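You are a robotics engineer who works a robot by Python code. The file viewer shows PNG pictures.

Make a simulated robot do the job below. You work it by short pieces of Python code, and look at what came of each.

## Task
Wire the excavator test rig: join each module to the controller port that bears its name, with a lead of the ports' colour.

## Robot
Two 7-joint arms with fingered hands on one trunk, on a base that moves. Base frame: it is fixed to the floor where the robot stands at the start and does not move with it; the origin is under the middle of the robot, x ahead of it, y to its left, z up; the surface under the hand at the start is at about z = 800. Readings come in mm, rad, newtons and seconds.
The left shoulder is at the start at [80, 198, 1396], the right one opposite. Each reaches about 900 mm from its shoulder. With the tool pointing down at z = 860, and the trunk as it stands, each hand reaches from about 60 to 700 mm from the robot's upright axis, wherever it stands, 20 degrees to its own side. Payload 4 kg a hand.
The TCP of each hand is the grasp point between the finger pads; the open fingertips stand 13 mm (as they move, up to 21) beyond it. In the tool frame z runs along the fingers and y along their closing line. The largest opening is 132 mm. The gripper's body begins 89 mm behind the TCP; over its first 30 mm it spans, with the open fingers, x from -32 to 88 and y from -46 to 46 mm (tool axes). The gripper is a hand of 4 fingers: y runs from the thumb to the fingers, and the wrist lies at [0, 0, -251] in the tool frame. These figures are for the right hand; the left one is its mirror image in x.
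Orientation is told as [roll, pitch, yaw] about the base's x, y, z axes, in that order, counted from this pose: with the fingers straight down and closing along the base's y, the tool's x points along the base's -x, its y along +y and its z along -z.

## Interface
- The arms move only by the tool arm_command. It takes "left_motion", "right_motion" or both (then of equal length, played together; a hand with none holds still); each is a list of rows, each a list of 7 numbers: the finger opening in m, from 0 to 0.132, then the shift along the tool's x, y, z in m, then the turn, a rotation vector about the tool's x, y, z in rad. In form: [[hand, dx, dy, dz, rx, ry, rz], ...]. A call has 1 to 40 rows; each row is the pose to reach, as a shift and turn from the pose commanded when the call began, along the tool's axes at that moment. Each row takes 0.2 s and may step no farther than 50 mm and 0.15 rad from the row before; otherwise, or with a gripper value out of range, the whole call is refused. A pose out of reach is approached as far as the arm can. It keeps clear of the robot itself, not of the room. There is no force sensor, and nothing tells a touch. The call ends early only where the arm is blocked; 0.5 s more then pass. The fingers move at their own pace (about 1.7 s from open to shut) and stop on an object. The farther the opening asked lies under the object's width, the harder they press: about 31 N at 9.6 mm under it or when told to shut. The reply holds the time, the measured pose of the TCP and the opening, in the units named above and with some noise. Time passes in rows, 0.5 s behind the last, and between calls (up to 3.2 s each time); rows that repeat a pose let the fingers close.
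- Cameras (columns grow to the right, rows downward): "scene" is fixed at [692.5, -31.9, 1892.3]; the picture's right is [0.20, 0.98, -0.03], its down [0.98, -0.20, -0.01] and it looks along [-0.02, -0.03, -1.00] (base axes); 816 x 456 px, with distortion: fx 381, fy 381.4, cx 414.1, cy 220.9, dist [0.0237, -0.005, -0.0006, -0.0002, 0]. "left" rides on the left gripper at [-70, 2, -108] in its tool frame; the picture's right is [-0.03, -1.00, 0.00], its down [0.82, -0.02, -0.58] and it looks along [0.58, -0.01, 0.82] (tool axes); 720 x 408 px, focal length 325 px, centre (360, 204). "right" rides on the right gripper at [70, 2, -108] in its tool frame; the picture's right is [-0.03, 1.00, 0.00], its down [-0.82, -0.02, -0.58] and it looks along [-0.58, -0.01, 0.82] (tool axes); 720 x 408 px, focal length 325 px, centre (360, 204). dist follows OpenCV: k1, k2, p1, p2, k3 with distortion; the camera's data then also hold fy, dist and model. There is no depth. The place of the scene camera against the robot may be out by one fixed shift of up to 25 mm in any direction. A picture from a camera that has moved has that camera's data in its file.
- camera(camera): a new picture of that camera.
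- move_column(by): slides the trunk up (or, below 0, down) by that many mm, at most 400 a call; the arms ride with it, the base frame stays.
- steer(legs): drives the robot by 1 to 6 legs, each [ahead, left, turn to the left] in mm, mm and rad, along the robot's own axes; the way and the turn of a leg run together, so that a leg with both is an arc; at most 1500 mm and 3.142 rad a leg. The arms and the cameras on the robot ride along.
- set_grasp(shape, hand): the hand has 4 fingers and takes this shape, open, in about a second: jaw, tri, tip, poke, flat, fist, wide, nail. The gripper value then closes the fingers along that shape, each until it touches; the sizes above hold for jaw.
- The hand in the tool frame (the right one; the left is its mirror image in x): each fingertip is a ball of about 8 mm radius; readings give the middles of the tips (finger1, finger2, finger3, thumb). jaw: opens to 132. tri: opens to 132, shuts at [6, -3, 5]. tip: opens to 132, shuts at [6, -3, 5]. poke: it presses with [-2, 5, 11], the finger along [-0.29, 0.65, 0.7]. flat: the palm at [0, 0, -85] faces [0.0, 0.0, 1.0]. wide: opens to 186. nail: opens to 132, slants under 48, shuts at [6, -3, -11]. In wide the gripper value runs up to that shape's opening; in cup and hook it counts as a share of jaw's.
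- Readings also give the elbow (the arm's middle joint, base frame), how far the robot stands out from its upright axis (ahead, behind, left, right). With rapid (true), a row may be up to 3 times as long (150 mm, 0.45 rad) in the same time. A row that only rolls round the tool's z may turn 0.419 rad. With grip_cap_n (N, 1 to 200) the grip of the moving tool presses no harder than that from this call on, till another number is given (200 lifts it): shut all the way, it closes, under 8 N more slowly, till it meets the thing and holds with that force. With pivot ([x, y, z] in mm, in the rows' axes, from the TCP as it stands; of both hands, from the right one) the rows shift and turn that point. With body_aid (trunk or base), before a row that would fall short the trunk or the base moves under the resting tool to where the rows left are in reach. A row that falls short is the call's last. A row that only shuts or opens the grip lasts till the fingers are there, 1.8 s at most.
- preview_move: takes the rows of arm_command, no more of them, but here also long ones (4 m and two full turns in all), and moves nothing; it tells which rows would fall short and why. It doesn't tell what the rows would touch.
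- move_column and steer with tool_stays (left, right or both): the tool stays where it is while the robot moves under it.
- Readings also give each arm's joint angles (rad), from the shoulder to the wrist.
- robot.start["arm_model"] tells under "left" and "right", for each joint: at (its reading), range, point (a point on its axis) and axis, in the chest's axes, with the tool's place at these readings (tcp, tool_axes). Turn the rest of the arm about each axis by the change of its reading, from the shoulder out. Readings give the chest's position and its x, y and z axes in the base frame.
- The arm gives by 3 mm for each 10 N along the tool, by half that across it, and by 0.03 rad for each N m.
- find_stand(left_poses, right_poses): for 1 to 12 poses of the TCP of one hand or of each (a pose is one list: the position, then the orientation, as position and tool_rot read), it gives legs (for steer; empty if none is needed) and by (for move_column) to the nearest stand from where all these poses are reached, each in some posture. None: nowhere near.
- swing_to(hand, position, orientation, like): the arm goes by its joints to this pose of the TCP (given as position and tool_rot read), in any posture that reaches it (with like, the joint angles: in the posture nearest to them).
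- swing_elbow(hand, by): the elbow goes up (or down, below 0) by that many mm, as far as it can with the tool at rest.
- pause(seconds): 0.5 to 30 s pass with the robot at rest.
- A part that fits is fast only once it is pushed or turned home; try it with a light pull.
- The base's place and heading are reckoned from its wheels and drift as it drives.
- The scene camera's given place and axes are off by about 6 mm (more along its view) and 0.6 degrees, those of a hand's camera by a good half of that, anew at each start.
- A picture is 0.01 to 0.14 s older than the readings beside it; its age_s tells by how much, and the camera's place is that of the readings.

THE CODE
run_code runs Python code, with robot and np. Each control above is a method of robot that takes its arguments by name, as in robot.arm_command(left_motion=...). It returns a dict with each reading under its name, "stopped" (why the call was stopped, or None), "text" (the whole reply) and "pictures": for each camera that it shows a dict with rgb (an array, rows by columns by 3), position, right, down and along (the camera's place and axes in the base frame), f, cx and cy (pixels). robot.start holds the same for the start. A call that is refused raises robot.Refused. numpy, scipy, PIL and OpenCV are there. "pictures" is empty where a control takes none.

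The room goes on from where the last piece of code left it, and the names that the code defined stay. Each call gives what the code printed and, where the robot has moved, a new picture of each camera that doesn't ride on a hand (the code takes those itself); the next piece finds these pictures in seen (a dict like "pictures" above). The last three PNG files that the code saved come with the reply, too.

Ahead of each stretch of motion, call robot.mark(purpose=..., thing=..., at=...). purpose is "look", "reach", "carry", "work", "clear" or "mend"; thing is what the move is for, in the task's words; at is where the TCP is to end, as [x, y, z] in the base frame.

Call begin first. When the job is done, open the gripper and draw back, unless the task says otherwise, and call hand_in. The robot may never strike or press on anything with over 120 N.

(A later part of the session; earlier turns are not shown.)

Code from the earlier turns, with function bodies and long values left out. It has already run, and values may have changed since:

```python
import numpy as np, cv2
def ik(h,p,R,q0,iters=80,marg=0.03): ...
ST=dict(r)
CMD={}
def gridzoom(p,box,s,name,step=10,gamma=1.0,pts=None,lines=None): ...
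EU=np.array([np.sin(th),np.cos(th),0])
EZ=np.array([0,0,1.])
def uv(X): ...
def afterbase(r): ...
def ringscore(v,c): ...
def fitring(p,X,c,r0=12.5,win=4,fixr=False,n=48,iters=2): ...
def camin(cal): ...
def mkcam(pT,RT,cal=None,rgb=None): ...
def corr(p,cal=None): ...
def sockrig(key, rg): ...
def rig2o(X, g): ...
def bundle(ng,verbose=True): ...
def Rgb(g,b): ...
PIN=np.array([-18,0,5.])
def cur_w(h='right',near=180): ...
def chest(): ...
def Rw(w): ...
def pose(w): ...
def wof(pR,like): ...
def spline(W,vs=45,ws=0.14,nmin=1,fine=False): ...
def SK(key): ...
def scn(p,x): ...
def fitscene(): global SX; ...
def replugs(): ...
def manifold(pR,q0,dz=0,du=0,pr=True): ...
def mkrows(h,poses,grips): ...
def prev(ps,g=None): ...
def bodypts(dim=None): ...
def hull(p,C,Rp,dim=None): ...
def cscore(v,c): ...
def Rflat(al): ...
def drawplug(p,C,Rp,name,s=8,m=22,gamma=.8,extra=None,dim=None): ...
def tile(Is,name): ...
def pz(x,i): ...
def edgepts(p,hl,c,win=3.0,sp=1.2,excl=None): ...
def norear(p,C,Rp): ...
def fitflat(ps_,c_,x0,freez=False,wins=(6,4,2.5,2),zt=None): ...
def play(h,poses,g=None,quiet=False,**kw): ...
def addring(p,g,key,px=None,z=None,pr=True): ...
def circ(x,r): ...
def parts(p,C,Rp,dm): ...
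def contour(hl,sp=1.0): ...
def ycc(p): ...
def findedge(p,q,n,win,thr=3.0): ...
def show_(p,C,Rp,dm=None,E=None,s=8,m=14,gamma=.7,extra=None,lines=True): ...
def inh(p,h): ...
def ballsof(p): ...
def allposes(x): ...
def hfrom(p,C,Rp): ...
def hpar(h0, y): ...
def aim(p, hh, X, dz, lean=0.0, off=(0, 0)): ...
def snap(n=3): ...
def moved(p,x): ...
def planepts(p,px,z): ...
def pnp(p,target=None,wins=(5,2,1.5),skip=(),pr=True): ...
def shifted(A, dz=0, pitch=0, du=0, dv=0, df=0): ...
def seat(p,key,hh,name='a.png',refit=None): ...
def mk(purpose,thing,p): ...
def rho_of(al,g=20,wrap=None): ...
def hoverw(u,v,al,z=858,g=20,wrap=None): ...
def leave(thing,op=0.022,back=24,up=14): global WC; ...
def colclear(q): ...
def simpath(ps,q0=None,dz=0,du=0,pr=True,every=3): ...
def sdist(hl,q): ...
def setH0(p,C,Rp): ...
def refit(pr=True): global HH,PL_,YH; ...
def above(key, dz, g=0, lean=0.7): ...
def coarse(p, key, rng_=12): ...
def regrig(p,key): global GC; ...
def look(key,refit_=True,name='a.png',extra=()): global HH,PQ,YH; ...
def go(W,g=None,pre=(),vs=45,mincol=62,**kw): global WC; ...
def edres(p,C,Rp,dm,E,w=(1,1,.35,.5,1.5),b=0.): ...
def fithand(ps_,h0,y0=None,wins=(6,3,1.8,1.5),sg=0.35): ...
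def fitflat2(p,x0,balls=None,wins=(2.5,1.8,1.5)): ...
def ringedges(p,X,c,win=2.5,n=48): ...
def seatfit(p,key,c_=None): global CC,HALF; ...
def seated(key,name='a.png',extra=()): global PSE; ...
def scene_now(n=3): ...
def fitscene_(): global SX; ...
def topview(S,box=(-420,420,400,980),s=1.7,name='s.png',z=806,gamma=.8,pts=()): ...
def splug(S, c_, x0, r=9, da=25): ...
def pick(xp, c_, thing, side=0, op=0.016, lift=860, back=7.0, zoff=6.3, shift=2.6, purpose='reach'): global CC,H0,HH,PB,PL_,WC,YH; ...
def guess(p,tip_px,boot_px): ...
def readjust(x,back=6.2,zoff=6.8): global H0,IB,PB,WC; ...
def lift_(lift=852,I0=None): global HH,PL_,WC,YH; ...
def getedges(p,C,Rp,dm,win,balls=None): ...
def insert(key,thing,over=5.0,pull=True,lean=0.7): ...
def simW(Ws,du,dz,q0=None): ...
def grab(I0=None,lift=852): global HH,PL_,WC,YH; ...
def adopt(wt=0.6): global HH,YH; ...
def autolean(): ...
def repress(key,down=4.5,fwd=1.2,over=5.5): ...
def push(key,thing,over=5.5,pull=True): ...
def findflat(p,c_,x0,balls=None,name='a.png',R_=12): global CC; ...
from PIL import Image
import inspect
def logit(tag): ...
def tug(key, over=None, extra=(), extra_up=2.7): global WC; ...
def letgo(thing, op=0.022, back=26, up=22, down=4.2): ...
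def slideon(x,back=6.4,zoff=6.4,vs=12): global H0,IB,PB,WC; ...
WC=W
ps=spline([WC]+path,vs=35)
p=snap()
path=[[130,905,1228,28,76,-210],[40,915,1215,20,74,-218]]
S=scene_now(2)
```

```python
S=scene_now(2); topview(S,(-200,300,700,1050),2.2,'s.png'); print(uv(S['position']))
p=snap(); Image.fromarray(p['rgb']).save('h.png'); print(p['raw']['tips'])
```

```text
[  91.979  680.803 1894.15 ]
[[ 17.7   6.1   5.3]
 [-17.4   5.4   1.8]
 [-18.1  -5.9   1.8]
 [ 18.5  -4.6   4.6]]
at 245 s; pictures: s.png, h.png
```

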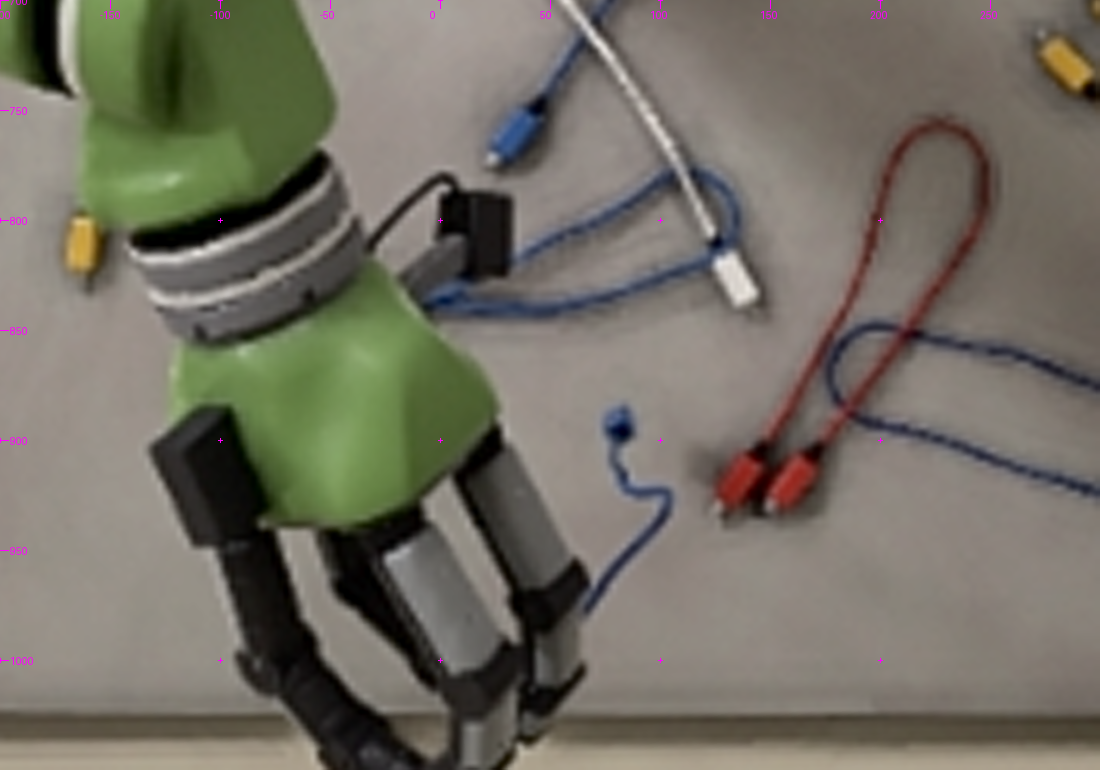

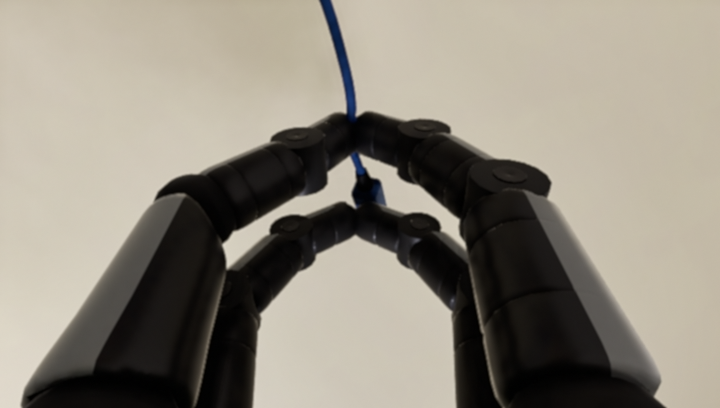

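```python
path=[[-10,935,1168,15,70,-224],[-105,932,1060,10,52,-238],[-215,915,930,10,25,-255],[-300,893,850,10,4,-268],[-305,891,826,10,0,-270]]
ps=spline([WC]+path,vs=30); print(simpath(ps,every=4)[1:], prev(ps))
go(path,vs=30)
A=CMD['right']; W=WC.copy(); W[2]=880; W[0]+=15; mk('clear','blue lead',pose(W)[0])
play('right',[A]+spline([WC,W],vs=25),0.024,grip_cap_n=200); WC=W
S=scene_now(4); topview(S,(-450,450,380,1030),1.4,'s.png')
p=snap(); Image.fromarray(p['rgb']).save('h.png')
```

```text
0 [1.13 0.44 0.28 1.91 2.54 1.62 1.83] dq 0.03 col 169 elb [-118.  519. 1016.] wr [ -41.  681. 1265.] 
4 [1.26 0.37 0.25 1.92 2.52 1.72 1.98] dq 0.06 col 162 elb [-151.  508.  997.] wr [ -88.  702. 1226.] 
8 [1.42 0.36 0.24 1.82 2.51 1.97 1.99] dq 0.06 col 158 elb [-181.  513.  995.] wr [-147.  738. 1201.] 
12 [1.57 0.44 0.2  1.6  2.45 2.2  1.93] dq 0.07 col 157 elb [-209.  531. 1005.] wr [-210.  793. 1165.] 
16 [1.71 0.63 0.1  1.24 2.31 2.34 1.91] dq 0.11 col 160 elb [-241.  567. 1034.] wr [-280.  859. 1119.] 
18 [1.71 0.76 0.   1.03 2.34 2.24 2.02] dq 0.07 col 164 elb [-245.  585. 1051.] wr [-287.  888. 1082.] 
(np.int64(0), np.float64(157.23845047258308), np.float64(994.9062795622582)) True
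t 249.7 pinch [-305.   891.4  823.9] err [-0.1  0.4 -2. ] [ 0.002  0.003 -0.003] q [1.714, 0.738, 0.035, 1.018, 2.337, 2.248, 2.018] zc 1270.3 p1 [ 5.4  1.8 -5.9  1.8] p2 [ 6.1 -4.6]
t 251.7 pinch [-287.8  891.9  878.8] err [ 2.2  0.8 -1.1] [-0.001  0.003 -0.003] q [1.684, 0.716, 0.154, 1.061, 2.161, 2.498, 1.869] zc 1270.3 p1 [ 20.1   4.5 -20.4   4.9] p2 [ 21.  -20.8]
at 252 s; pictures: scene, s.png, h.png
```

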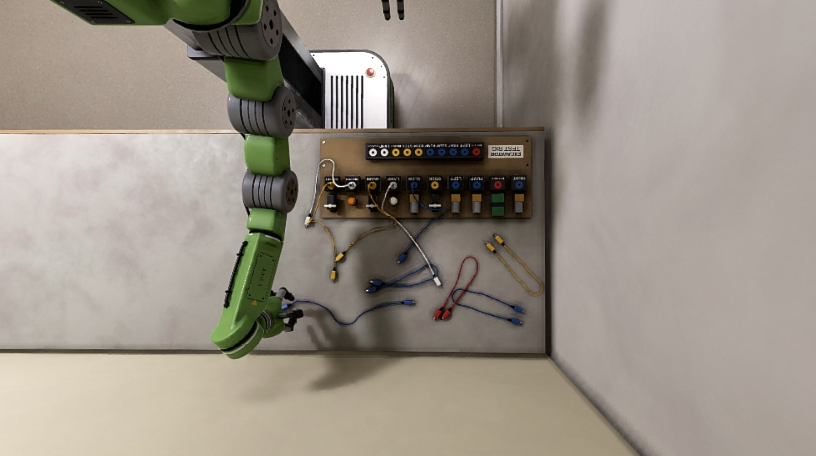

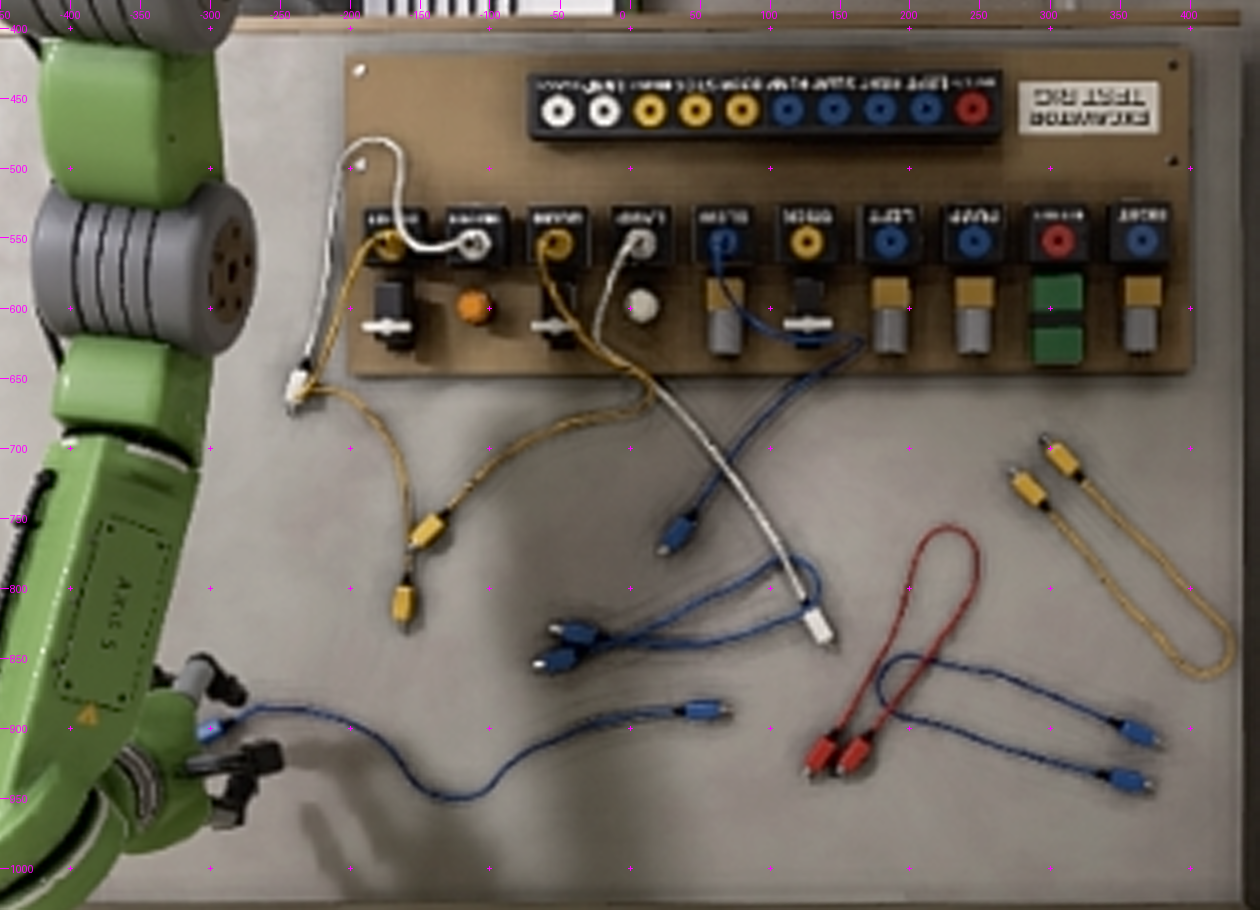

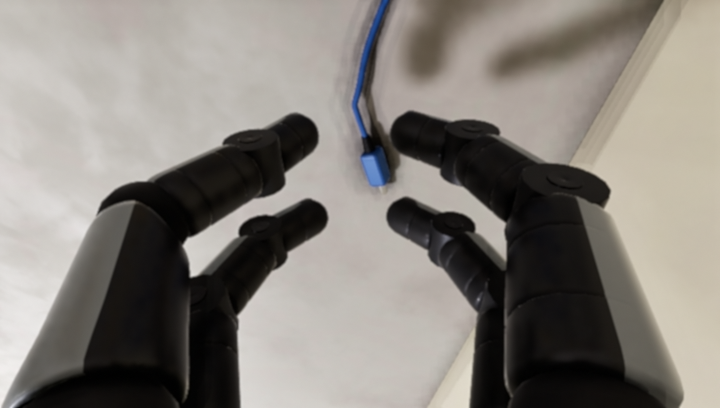

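```python
x3=splug(S,'y',np.array([285,729,-138.]),r=5,da=12); print(x3, splug(S,'y',np.array([308,707,-138.]),r=5,da=12))
Wh=hoverw(*x3,z=852,g=20,wrap=True); print(Wh)
mk('reach','yellow lead',pose(Wh)[0])
afterbase(robot.steer(legs=[[110,0,0]])); WC=wof(CMD['right'],WC); print(WC)
path=[[20,820,915,20,14,-150],[220,750,900,20,8,-20],Wh]
ps=spline([WC]+path); print(len(ps),simpath(ps,every=4)[1:],prev(ps))
```

```text
[ 285.  729. -140.] [ 308.   707.  -137.5]
[289.5   734.362 852.     20.      0.     20.   ]
base uv [-176.704  131.091] psi 89.94688391223123 stopped None out [401.0, 275.0, 334.0, 820.0]
R [-159.485  889.54   885.3  ] L [129.328  49.883 905.8  ]
right t 253.6 pos [839.5, -334.6, 885.3] rot [0.001, 0.005, -1.596] w 24.3 stopped None
  q [1.686, 0.721, 0.154, 1.056, 2.164, 2.499, 1.868] chest [96.8, -200.4, 1270.8] tips [[18.1, 21.0, 5.2], [-17.8, 20.1, 4.5], [-18.0, -20.4, 4.9], [19.0, -20.8, 5.4]]
[-177.179  892.704  880.21    10.       0.057 -269.878]
0 [1.67 0.68 0.19 1.09 2.14 2.52 1.79] dq 0.08 col 163 elb [-124.  587. 1058.] wr [-154.  882. 1138.] 
4 [1.61 0.44 0.39 1.25 2.09 2.62 1.24] dq 0.13 col 156 elb [-106.  551. 1031.] wr [-117.  834. 1149.] 
8 [1.54 0.26 0.55 1.35 2.11 2.62 0.76] dq 0.11 col 151 elb [ -93.  520. 1017.] wr [ -85.  795. 1155.] 
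12 [1.47 0.13 0.66 1.39 2.15 2.58 0.32] dq 0.11 col 146 elb [ -81.  498. 1012.] wr [ -53.  767. 1158.] 
16 [ 1.37  0.06  0.76  1.37  2.17  2.53 -0.1 ] dq 0.11 col 144 elb [ -67.  485. 1014.] wr [ -14.  750. 1160.] 
20 [ 1.27  0.03  0.84  1.29  2.18  2.49 -0.53] dq 0.11 col 143 elb [ -51.  481. 1022.] wr [  32.  743. 1161.] 
24 [ 1.15  0.05  0.9   1.17  2.18  2.44 -0.95] dq 0.10 col 144 elb [ -31.  483. 1035.] wr [  83.  739. 1162.] 
28 [ 1.04  0.11  0.93  1.01  2.2   2.39 -1.36] dq 0.10 col 149 elb [  -6.  489. 1051.] wr [ 140.  737. 1161.] 
32 [ 0.93  0.24  0.91  0.82  2.24  2.32 -1.75] dq 0.10 col 158 elb [  26.  498. 1071.] wr [ 203.  734. 1157.] 
36 [ 0.84  0.49  0.72  0.58  2.37  2.17 -2.1 ] dq 0.08 col 177 elb [  69.  516. 1096.] wr [ 274.  743. 1126.] 
38 [ 0.81  0.63  0.58  0.47  2.44  2.08 -2.21] dq 0.05 col 187 elb [  88.  526. 1110.] wr [ 301.  748. 1108.] 
39 (np.int64(0), np.float64(142.78649153194834), np.float64(1011.7139756898541)) True
at 254 s; pictures: scene
```

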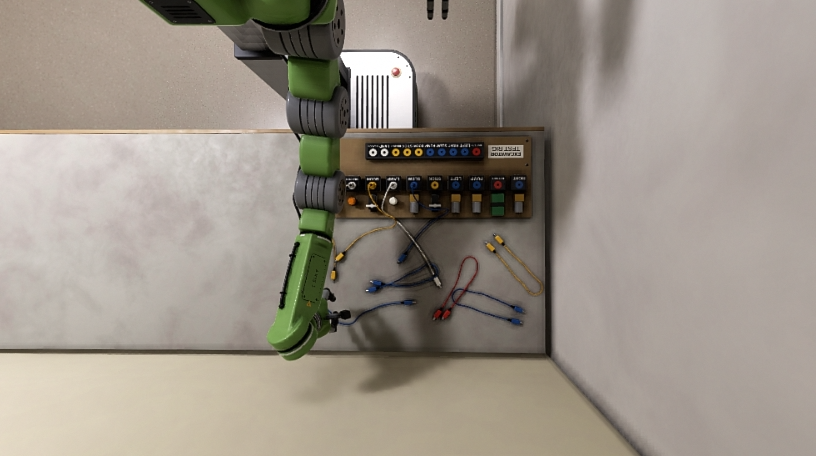

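```python
go(path,0.018)
PH=snap(); xp=findflat(PH,'y',x3)
```

```text
t 261.7 pinch [290.1 732.9 851.4] err [ 0.6 -1.5 -0.6] [ 0.003 -0.002  0.002] q [0.81, 0.621, 0.586, 0.483, 2.435, 2.089, -2.218] zc 1270.1 p1 [ 16.7   5.2 -17.    5.4] p2 [ 16.7 -17.5]
plug [ 285.6  728.2 -137.6] edges [102, 30, 22, 12, 6] res 0.40 OK
at 262 s; pictures: scene, a.png
```

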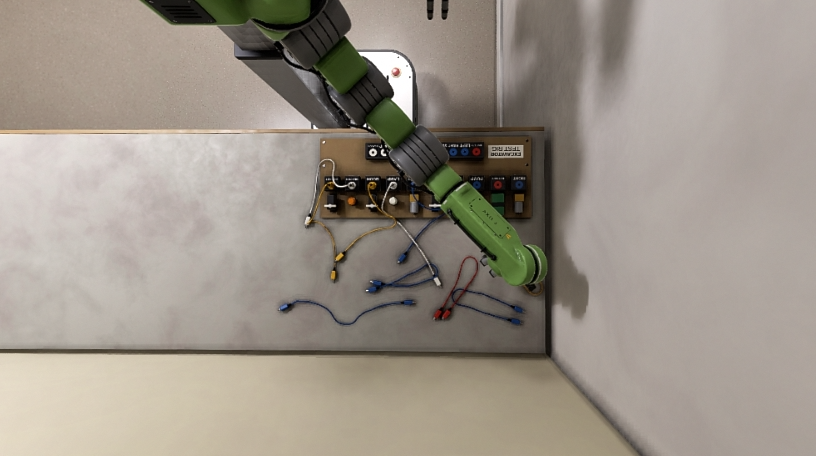

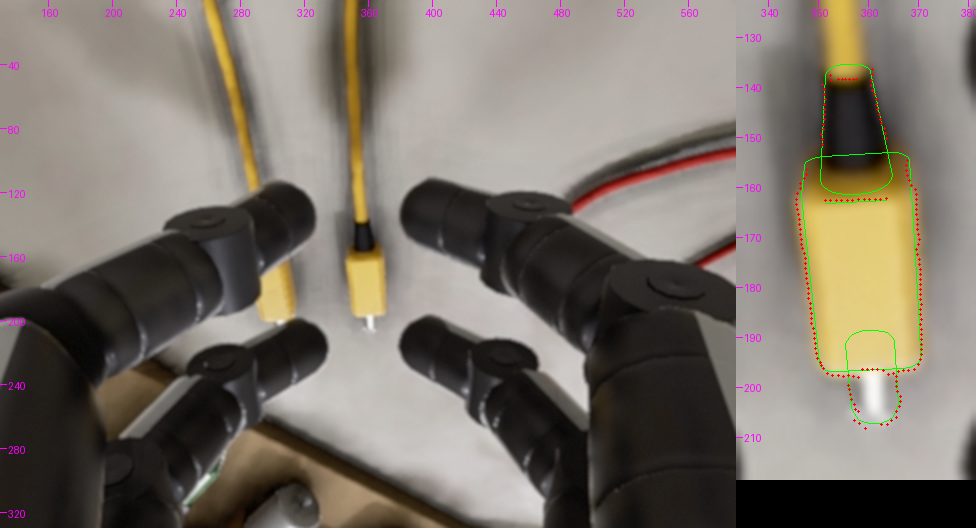

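```python
src=inspect.getsource(pick).replace("r=play('right',ps,gs)","r=play('right',ps,gs,grip_cap_n=12)").replace("op=0.016","op=0.018"); exec(src); SRC={'pick':src}
pick(xp,'y','yellow lead',side=-1,back=6.4,zoff=6.2,shift=1.8,lift=850)
```

```text
t 263.3 pinch [289.4 735.1 808.9] err [0.9 0.9 1.7] [-0.002  0.001 -0.002] q [0.81, 0.661, 0.454, 0.476, 2.51, 1.937, -2.18] zc 1270.8 p1 [ 13.    5.1 -13.5   4.1] p2 [ 13.5 -13.3]
on table [ 285.2  729.8 -137.4] H0 [-24.9  -0.5   7.7] -0.1 zfit 7.4
t 265.7 pinch [288.2 735.7 849.5] err [-0.3  1.6 -0.5] [-0.002  0.001  0.   ] q [0.81, 0.621, 0.583, 0.482, 2.435, 2.079, -2.257] zc 1270.7 p1 [  8.5   5.2 -13.5   4.1] p2 [ 4.9 -1.3]
in hand [ 0.35 -1.92  0.36] [-0.2 -1.9  3.5] [58, 33, 22, 12, 6]
at 266 s; pictures: scene, a.png
```

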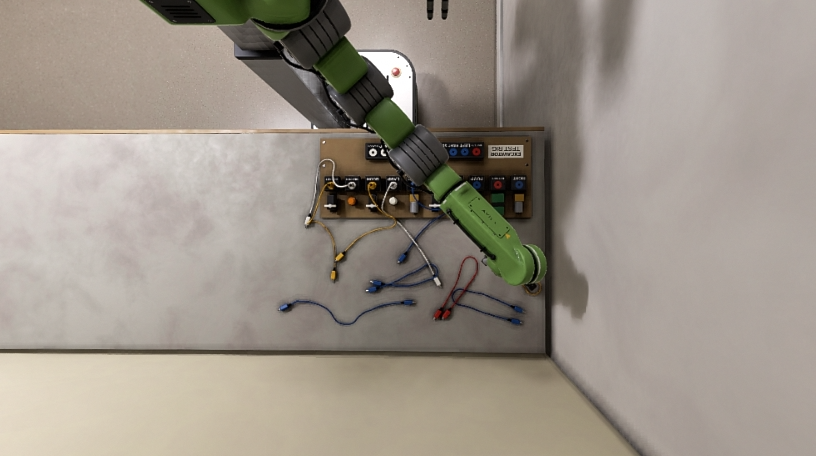

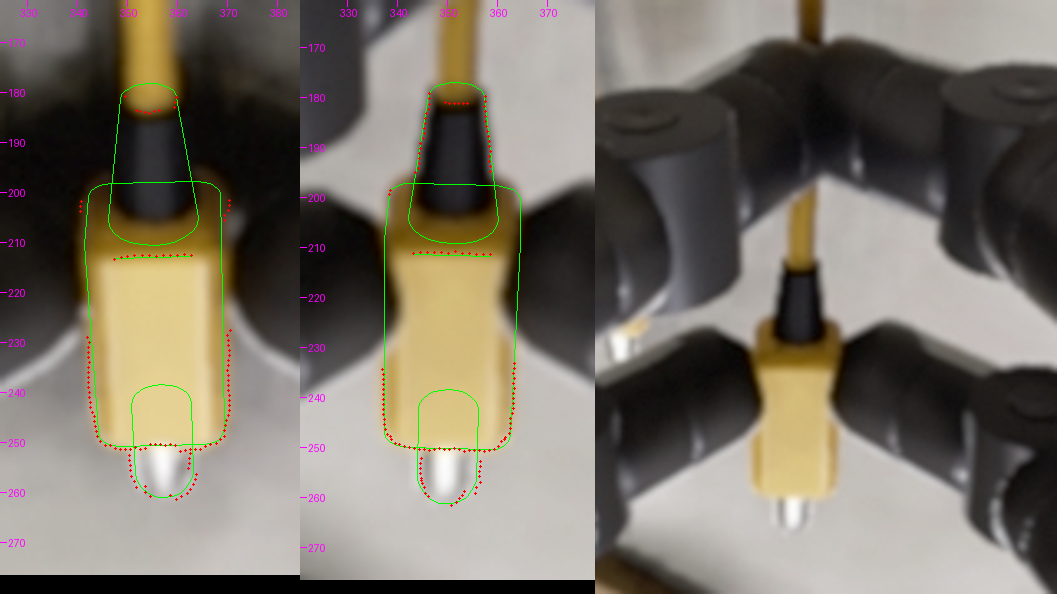

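```python
key=('m','STICK'); g=-8; Wa=above(key,12,g=g,lean=1.0); print(Wa)
path=[[295,765,930,18,25,16],[285,785,1060,10,62,6],[250,765,1172,2,84,0],[200,735,1160,-5,85,0],[188,722,1110,-8,85,0],[160,655,1000,-10,84,0],[130,578,912,-9,Wa[4],0],Wa]
ps=spline([WC]+path,vs=38); print(len(ps),simpath(ps,pr=False)[1:],prev(ps))
mk('carry','yellow lead',pose(Wa)[0]); go(path,vs=38,mincol=55)
regrig(snap(),key); look(key)
S=scene_now(4); topview(S,(-300,450,380,1030),1.6,'s.png')
```

```text
[122.908 552.331 871.435  -8.     90.916   0.   ]
24 (np.int64(0), np.float64(64.6599269193113), np.float64(956.7962493453673)) True
t 271.5 pinch [119.6 554.3 872. ] err [-3.3  1.9  0.5] [ 0.001  0.005 -0.001] q [-0.117, -0.51, 0.525, 1.433, 0.733, 2.311, -0.728] zc 1270.8 p1 [  8.5   5.2 -13.3   6. ] p2 [ 4.9 -1.3]
rig moved [-1.  1.] GC [-1.652 -1.216 -0.004]
pnp d [ 0.01 -0.01 -0.3 ] rot [0.001 0.001 0.   ] {'mBOOM': (39, np.float64(-0.03)), 'mSTICK': (48, np.float64(-0.06)), 'mPUMP': (16, np.float64(-0.01))} med 0.06
refit [ 0.27 -2.14  0.3 ] [-0.4 -2.1  3.2] tip moves [-0.09 -0.05 -0.14]
tip-socket [-2.74  1.12 12.28] axis [ 3.6 -0.3]
at 272 s; pictures: scene, a.png, s.png
```

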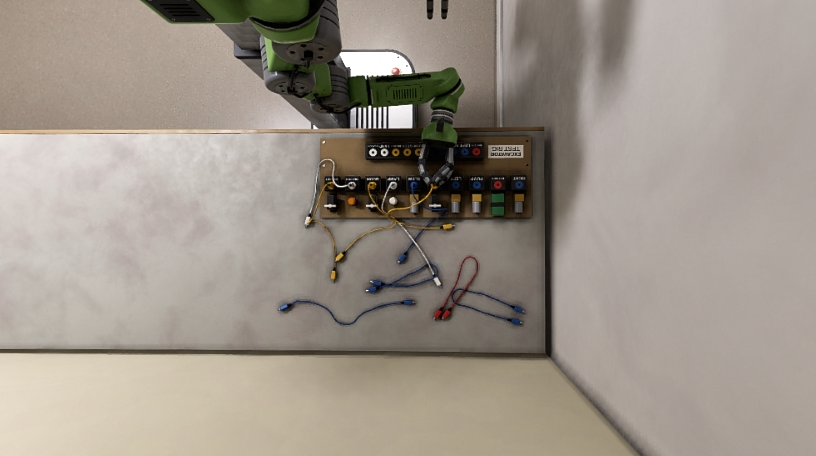

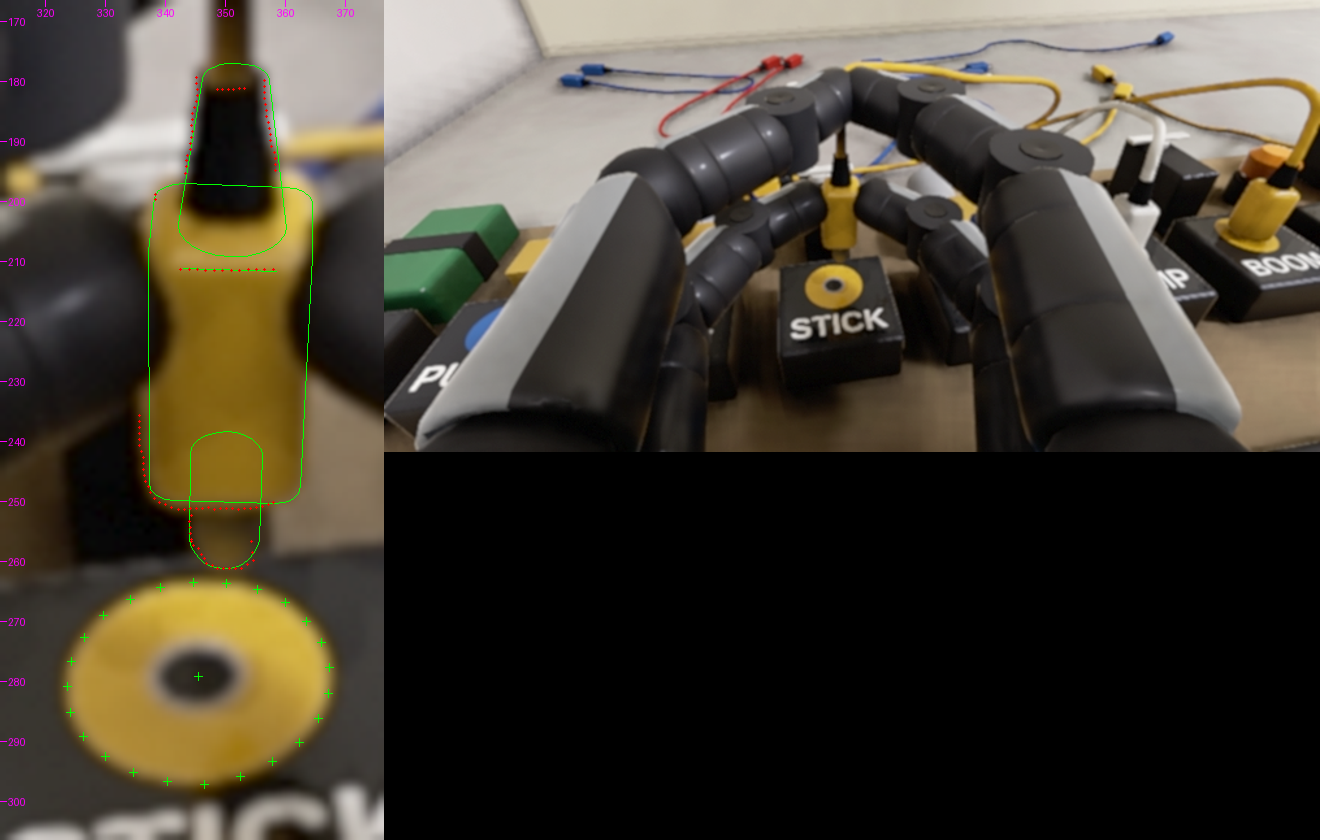

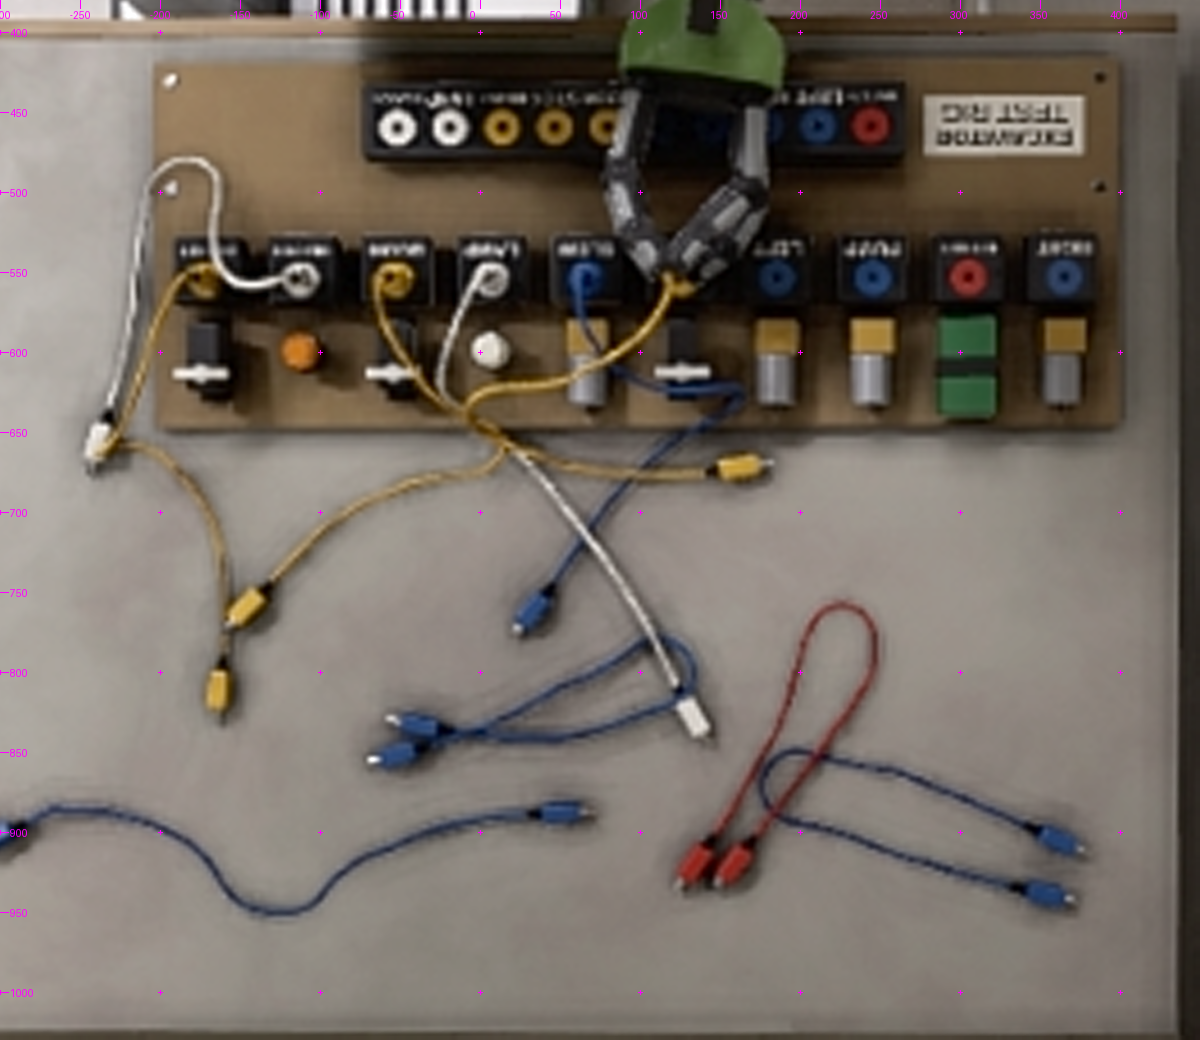

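```python
adopt(); Wa=above(key,12,g=-8,lean=autolean()); Wa[:2]+=[2.0,-1.0]
path=[[135,590,940,-8,86,0],[178,715,1095,-5,85,0],[207,795,1172,-5,85,0]]
mk('mend','yellow lead',pose(Wa)[0]); go(path,vs=40,mincol=55)
S=scene_now(1); topview(S,(-100,450,550,1000),1.8,'s.png')
p=snap(1); Image.fromarray(p['rgb']).save('h.png')
```

```text
t 274.4 pinch [ 206.5  798.7 1171. ] err [-0.4  3.7 -1. ] [-0.003  0.003 -0.004] q [0.581, -0.052, 0.944, 1.445, 1.539, 1.531, -1.3] zc 1270.6 p1 [  8.5   5.2 -13.3   6. ] p2 [ 4.9 -1.3]
at 276 s; pictures: scene, s.png, h.png
```

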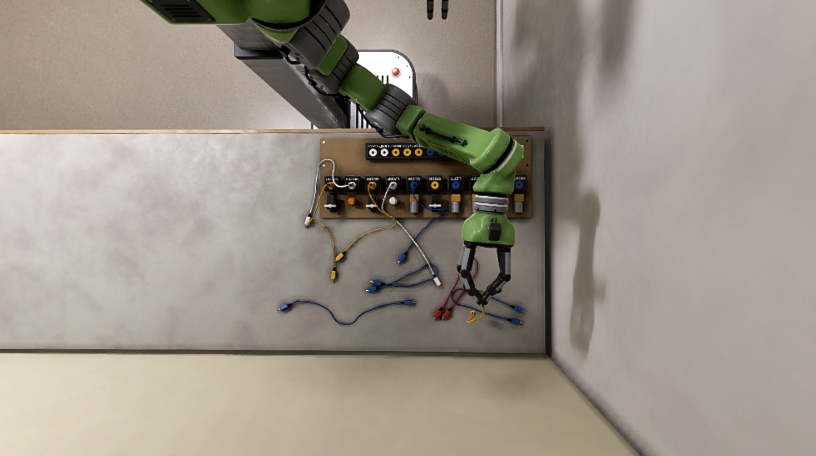

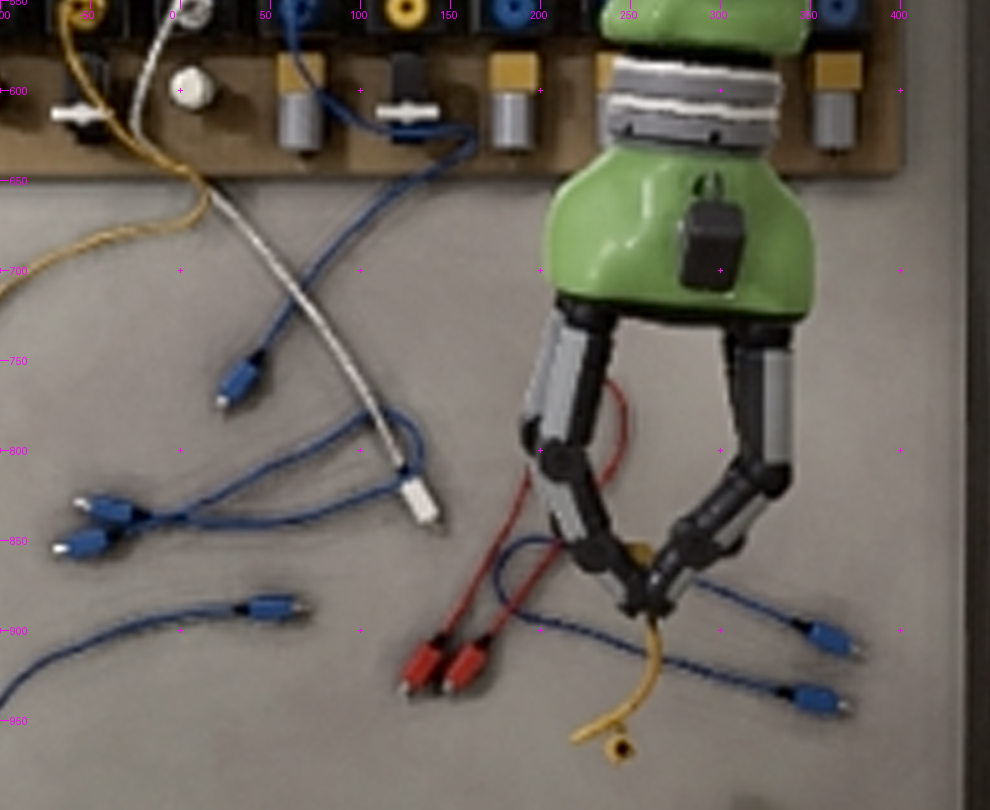

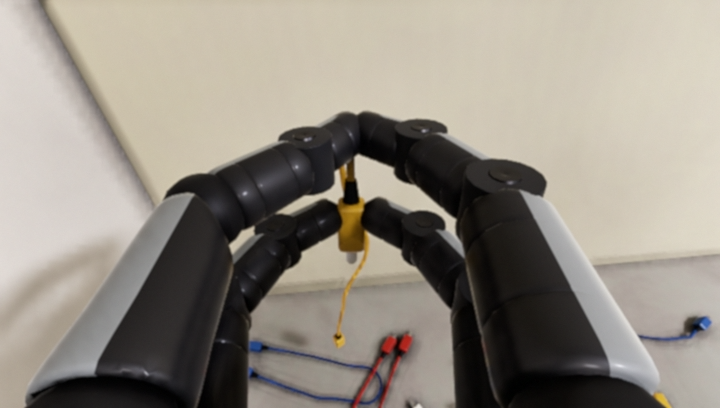

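```python
for i in range(3):
    S=scene_now(1); p=snap(1)
    if i==0: Is=[]
    topview(S,(100,400,700,1000),1.5,'t.png'); Is+= [Image.open('t.png').copy(),gridzoom(p,(280,200,440,408),2,None,step=0,gamma=.8)]
tile(Is,'a.png')
```

```text
at 280 s; pictures: t.png
```

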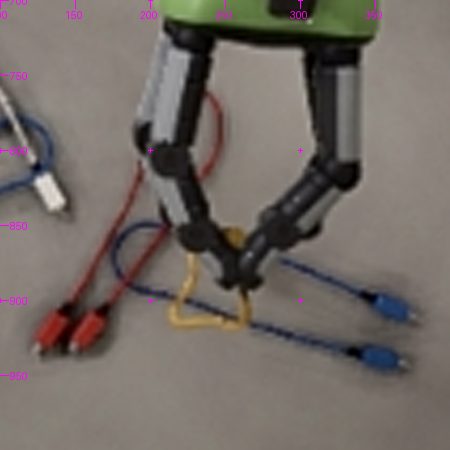

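```python
W1=np.array([163,712,1158,-6,85,0.]); W2=np.array([158,702,1112,-7,85,0.])
pre=spline([WC,W1,W2],vs=20); print(len(pre)); WC0=WC.copy(); WC=W2
go([[146,642,1005,-10,84,0],[130,578,912,-9,Wa[4],0],Wa],pre=pre,vs=36,mincol=55)
look(key)
S=scene_now(4); topview(S,(-300,450,380,1030),1.6,'s.png')
```

```text
9
t 284.4 pinch [123.  552.1 871.8] err [-1.2 -0.1  0.3] [ 0.002  0.005 -0.003] q [-0.127, -0.508, 0.536, 1.414, 0.716, 2.327, -0.735] zc 1270.3 p1 [  8.5   5.2 -13.3   6. ] p2 [ 4.9 -1.3]
pnp d [-1.05 -0.18  0.24] rot [-0.     0.001  0.001] {'mBOOM': (39, np.float64(-0.04)), 'mLAMP': (17, np.float64(-0.02)), 'mSTICK': (48, np.float64(-0.05))} med 0.08
refit [-0.09 -2.25  0.04] [ 0.1 -3.6  2.5] tip moves [-0.45  0.2  -1.06]
tip-socket [-0.46 -1.09 12.51] axis [2.9 0. ]
at 284 s; pictures: scene, a.png, s.png
```

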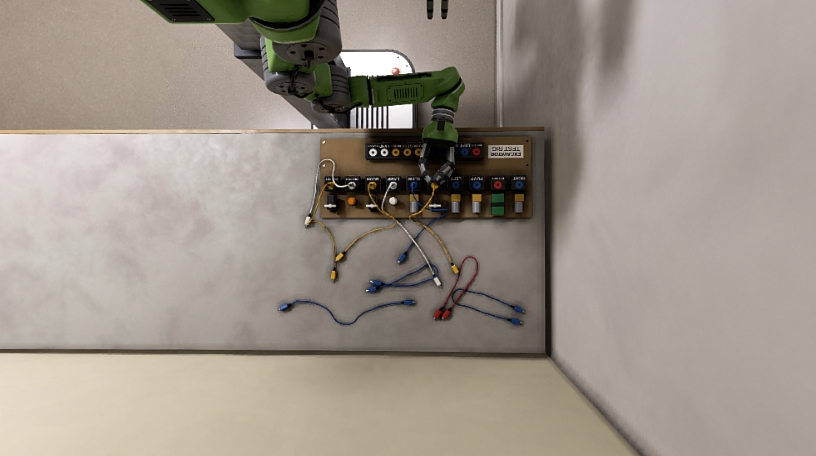

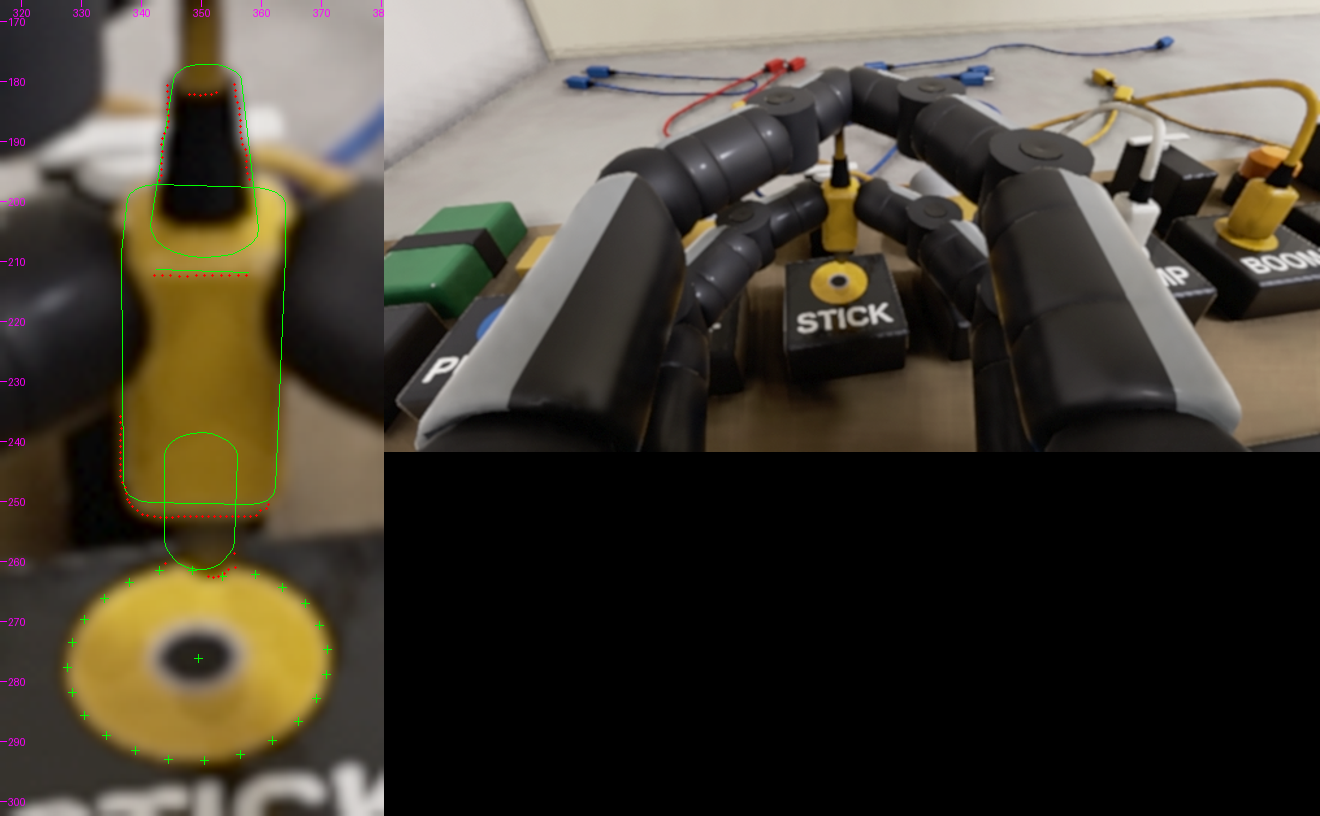

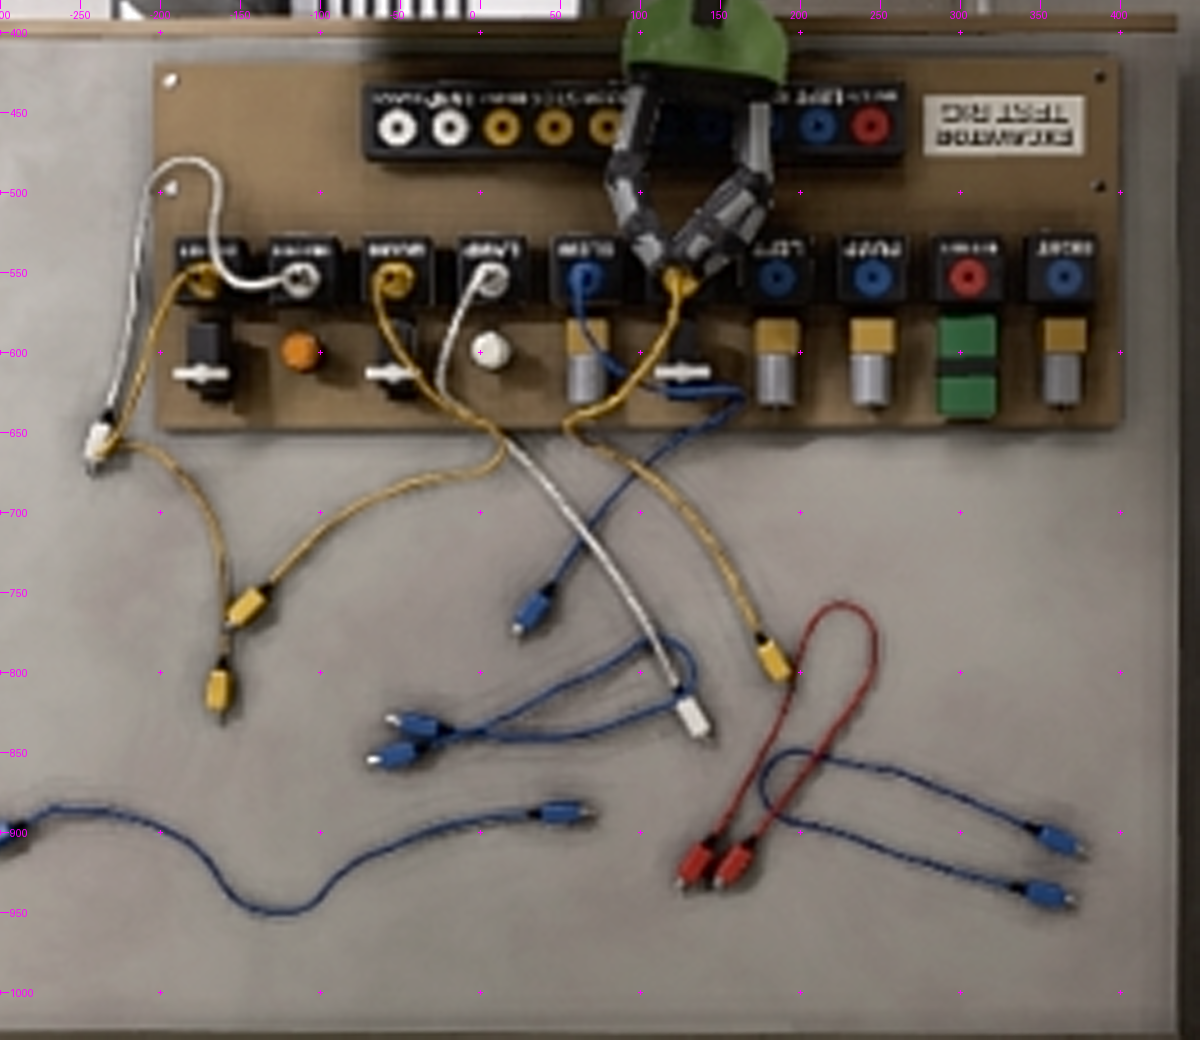

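```python
adopt(0.85); print(autolean()); insert(key,'yellow plug in STICK module',over=5.5,lean=autolean())
```

```text
2.0013497542275354
t 285.1 pinch [124.7 555.5 862.9] err [-1.1  1.1  0.9] [-0.001  0.002 -0.003] q [-0.112, -0.492, 0.524, 1.389, 0.745, 2.299, -0.731] zc 1270.3 p1 [  8.5   5.2 -13.3   6. ] p2 [ 4.9 -1.3]
pnp d [-2.2  -0.25 -0.19] rot [ 0.001  0.001 -0.   ] {'mBOOM': (38, np.float64(-0.0)), 'mLAMP': (22, np.float64(0.1)), 'mSTICK': (41, np.float64(-0.07)), 'mPUMP': (39, np.float64(-0.07))} med 0.09
tip-socket [-0.98  0.97  2.72] axis [ 0.4 -2.1]
t 286.8 pinch [126.8 552.7 849.8] err [-0.1 -1.   5.1] [0.002 0.016 0.002] q [-0.115, -0.463, 0.501, 1.351, 0.766, 2.293, -0.693] zc 1269.9 p1 [  8.1   5.6 -11.8   3.9] p2 [4.9 0.3]
hand: tip if no slip [ 1.82 -1.25 -9.34]  boot -0.11 front 1.05 rings 4
t 287.9 pinch [125.4 553.4 852.1] err [-1.4 -0.1 -0.5] [ 0.002  0.002 -0.002] q [-0.117, -0.48, 0.513, 1.374, 0.773, 2.295, -0.712] zc 1270.6 p1 [  8.9   5.9 -13.4   5. ] p2 [ 4.9 -1.5]
hand: tip if no slip [ 0.94 -0.91 -7.93]  boot 1.54 front 2.10 rings 4
push gave 5.4, pull gives -1.3
at 288 s; pictures: scene, a.png
```

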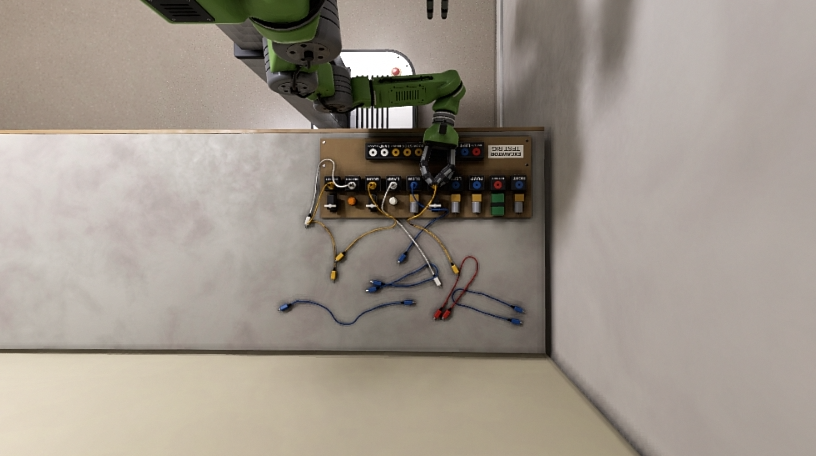

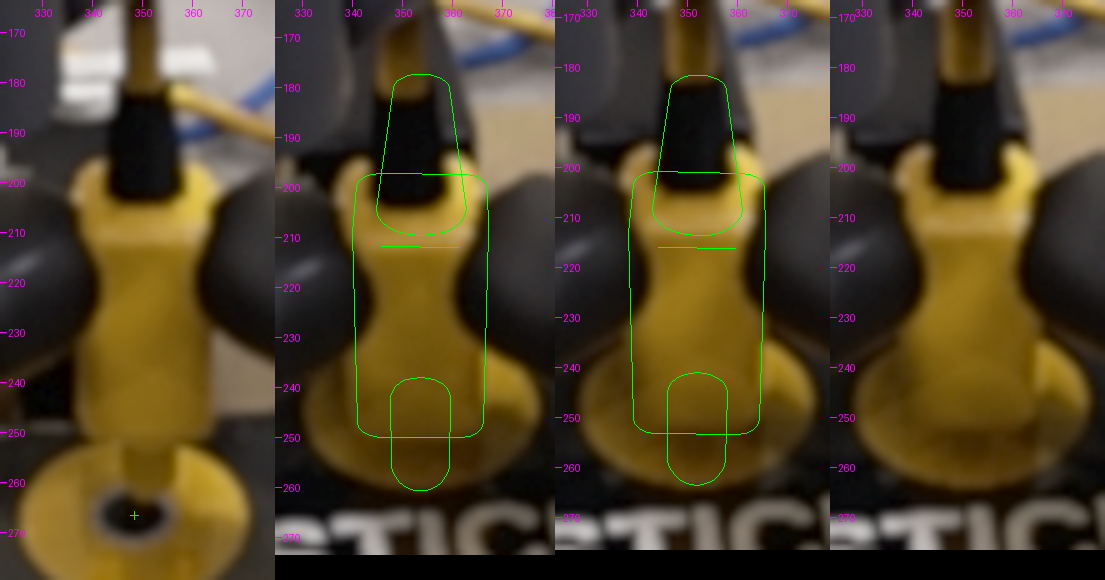

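```python
dzf=lambda q,A: uv((q['tool'][0]+q['tool'][1]@PIN)-(A[0]+A[1]@PIN))[2]
b=dzf(PQ,PQ['cmd'])
play('right',[shifted(CMD['right'],1.5)],grip_cap_n=4); e,z,I=seated(key); print(dzf(seatfit(PSE,key)[0],CMD['right'])-b)
```

```text
t 288.6 pinch [126.2 554.2 852.7] err [-0.5  0.7 -1.4] [ 0.002  0.001 -0.007] q [-0.117, -0.478, 0.515, 1.374, 0.773, 2.297, -0.716] zc 1270.7 p1 [  9.    6.2 -13.4   5. ] p2 [ 6.  -1.5]
hand: tip if no slip [ 1.31 -0.92 -7.26]  boot 2.11 front 2.75 rings 4
-2.086992428935332
at 289 s; pictures: scene, a.png
```

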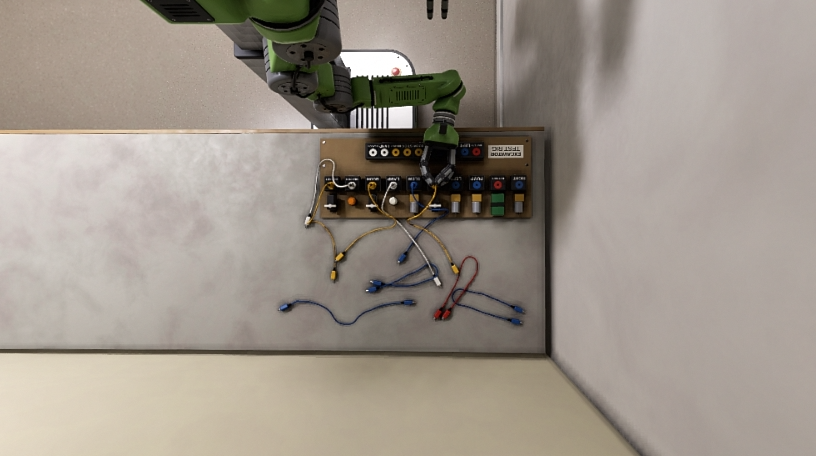

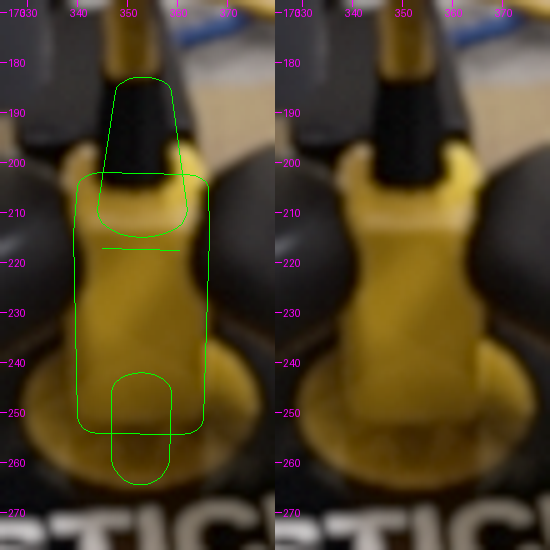

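```python
S=scene_now(6)
xr=splug(S,'r',np.array([161,918,-33.]),r=4,da=15); xra=splug(S,'r',np.array([136,918,-30.]),r=4,da=15); xb=splug(S,'b',np.array([361,904,68.]),r=5,da=15); print(xr,xra,xb)
qv=np.array([1.0,0.6,0.4,0.6,2.4,2.1,0]); qh=np.array(ST['right_joint angles'])
def reach(w,q0,du,dz):
    c,H=chest(); p,R=pose(w); best=None
    for q7 in (-2,0,2):
        q=np.array(q0,float).copy(); q[6]=q7 if w[4]<20 else q[6]
        for i in range(4): q,ep,er=ik('right',H.T@(p-c-EZ*dz-EU*du),H.T@R,q,marg=0.02)
        if best is None or ep+100*er<best[1]+100*best[2]: best=(q,ep,er)
    return best
for du,dz in ((160,0),(160,-50),(120,-60),(120,-100),(80,-120)):
    o=[]
    for w,q0 in ((hoverw(*xr,z=807,g=10,wrap=False),qv),(hoverw(*xb,z=807,g=20,wrap=False),qv),(above(('m','BATTERY'),-15,g=-8),qh),(above(('m','RIGHT'),-15,g=5),qh)):
        q,ep,er=reach(w,q0,du,dz); o.append('ep %.0f q4 %.2f q6 %.2f col %.0f'%(ep,q[3],q[5],colclear(q)))
    print(du,dz,o)
topview(S,(80,430,720,1000),3,'s.png')
```

```text
[158. 920. -38.] [134.  918.  -37.5] [360.  904.   65.5]
160 0 ['ep 0 q4 0.54 q6 1.95 col 176', 'ep 13 q4 0.13 q6 1.44 col 210', 'ep 0 q4 1.29 q6 2.32 col 88', 'ep 0 q4 1.32 q6 1.98 col 89']
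160 -50 ['ep 0 q4 0.57 q6 2.13 col 174', 'ep 0 q4 0.34 q6 1.80 col 205', 'ep 0 q4 1.43 q6 2.32 col 80', 'ep 0 q4 1.45 q6 1.97 col 81']
120 -60 ['ep 0 q4 0.54 q6 2.13 col 180', 'ep 13 q4 0.44 q6 1.85 col 208', 'ep 0 q4 1.34 q6 2.29 col 91', 'ep 0 q4 1.37 q6 1.94 col 93']
120 -100 ['ep 0 q4 0.53 q6 2.26 col 180', 'ep 5 q4 0.40 q6 1.90 col 210', 'ep 0 q4 1.43 q6 2.28 col 86', 'ep 0 q4 1.46 q6 1.93 col 88']
80 -120 ['ep 0 q4 0.49 q6 2.26 col 186', 'ep 22 q4 0.50 q6 2.02 col 211', 'ep 0 q4 1.35 q6 2.25 col 100', 'ep 0 q4 1.38 q6 1.91 col 101']
at 289 s; pictures: s.png
```

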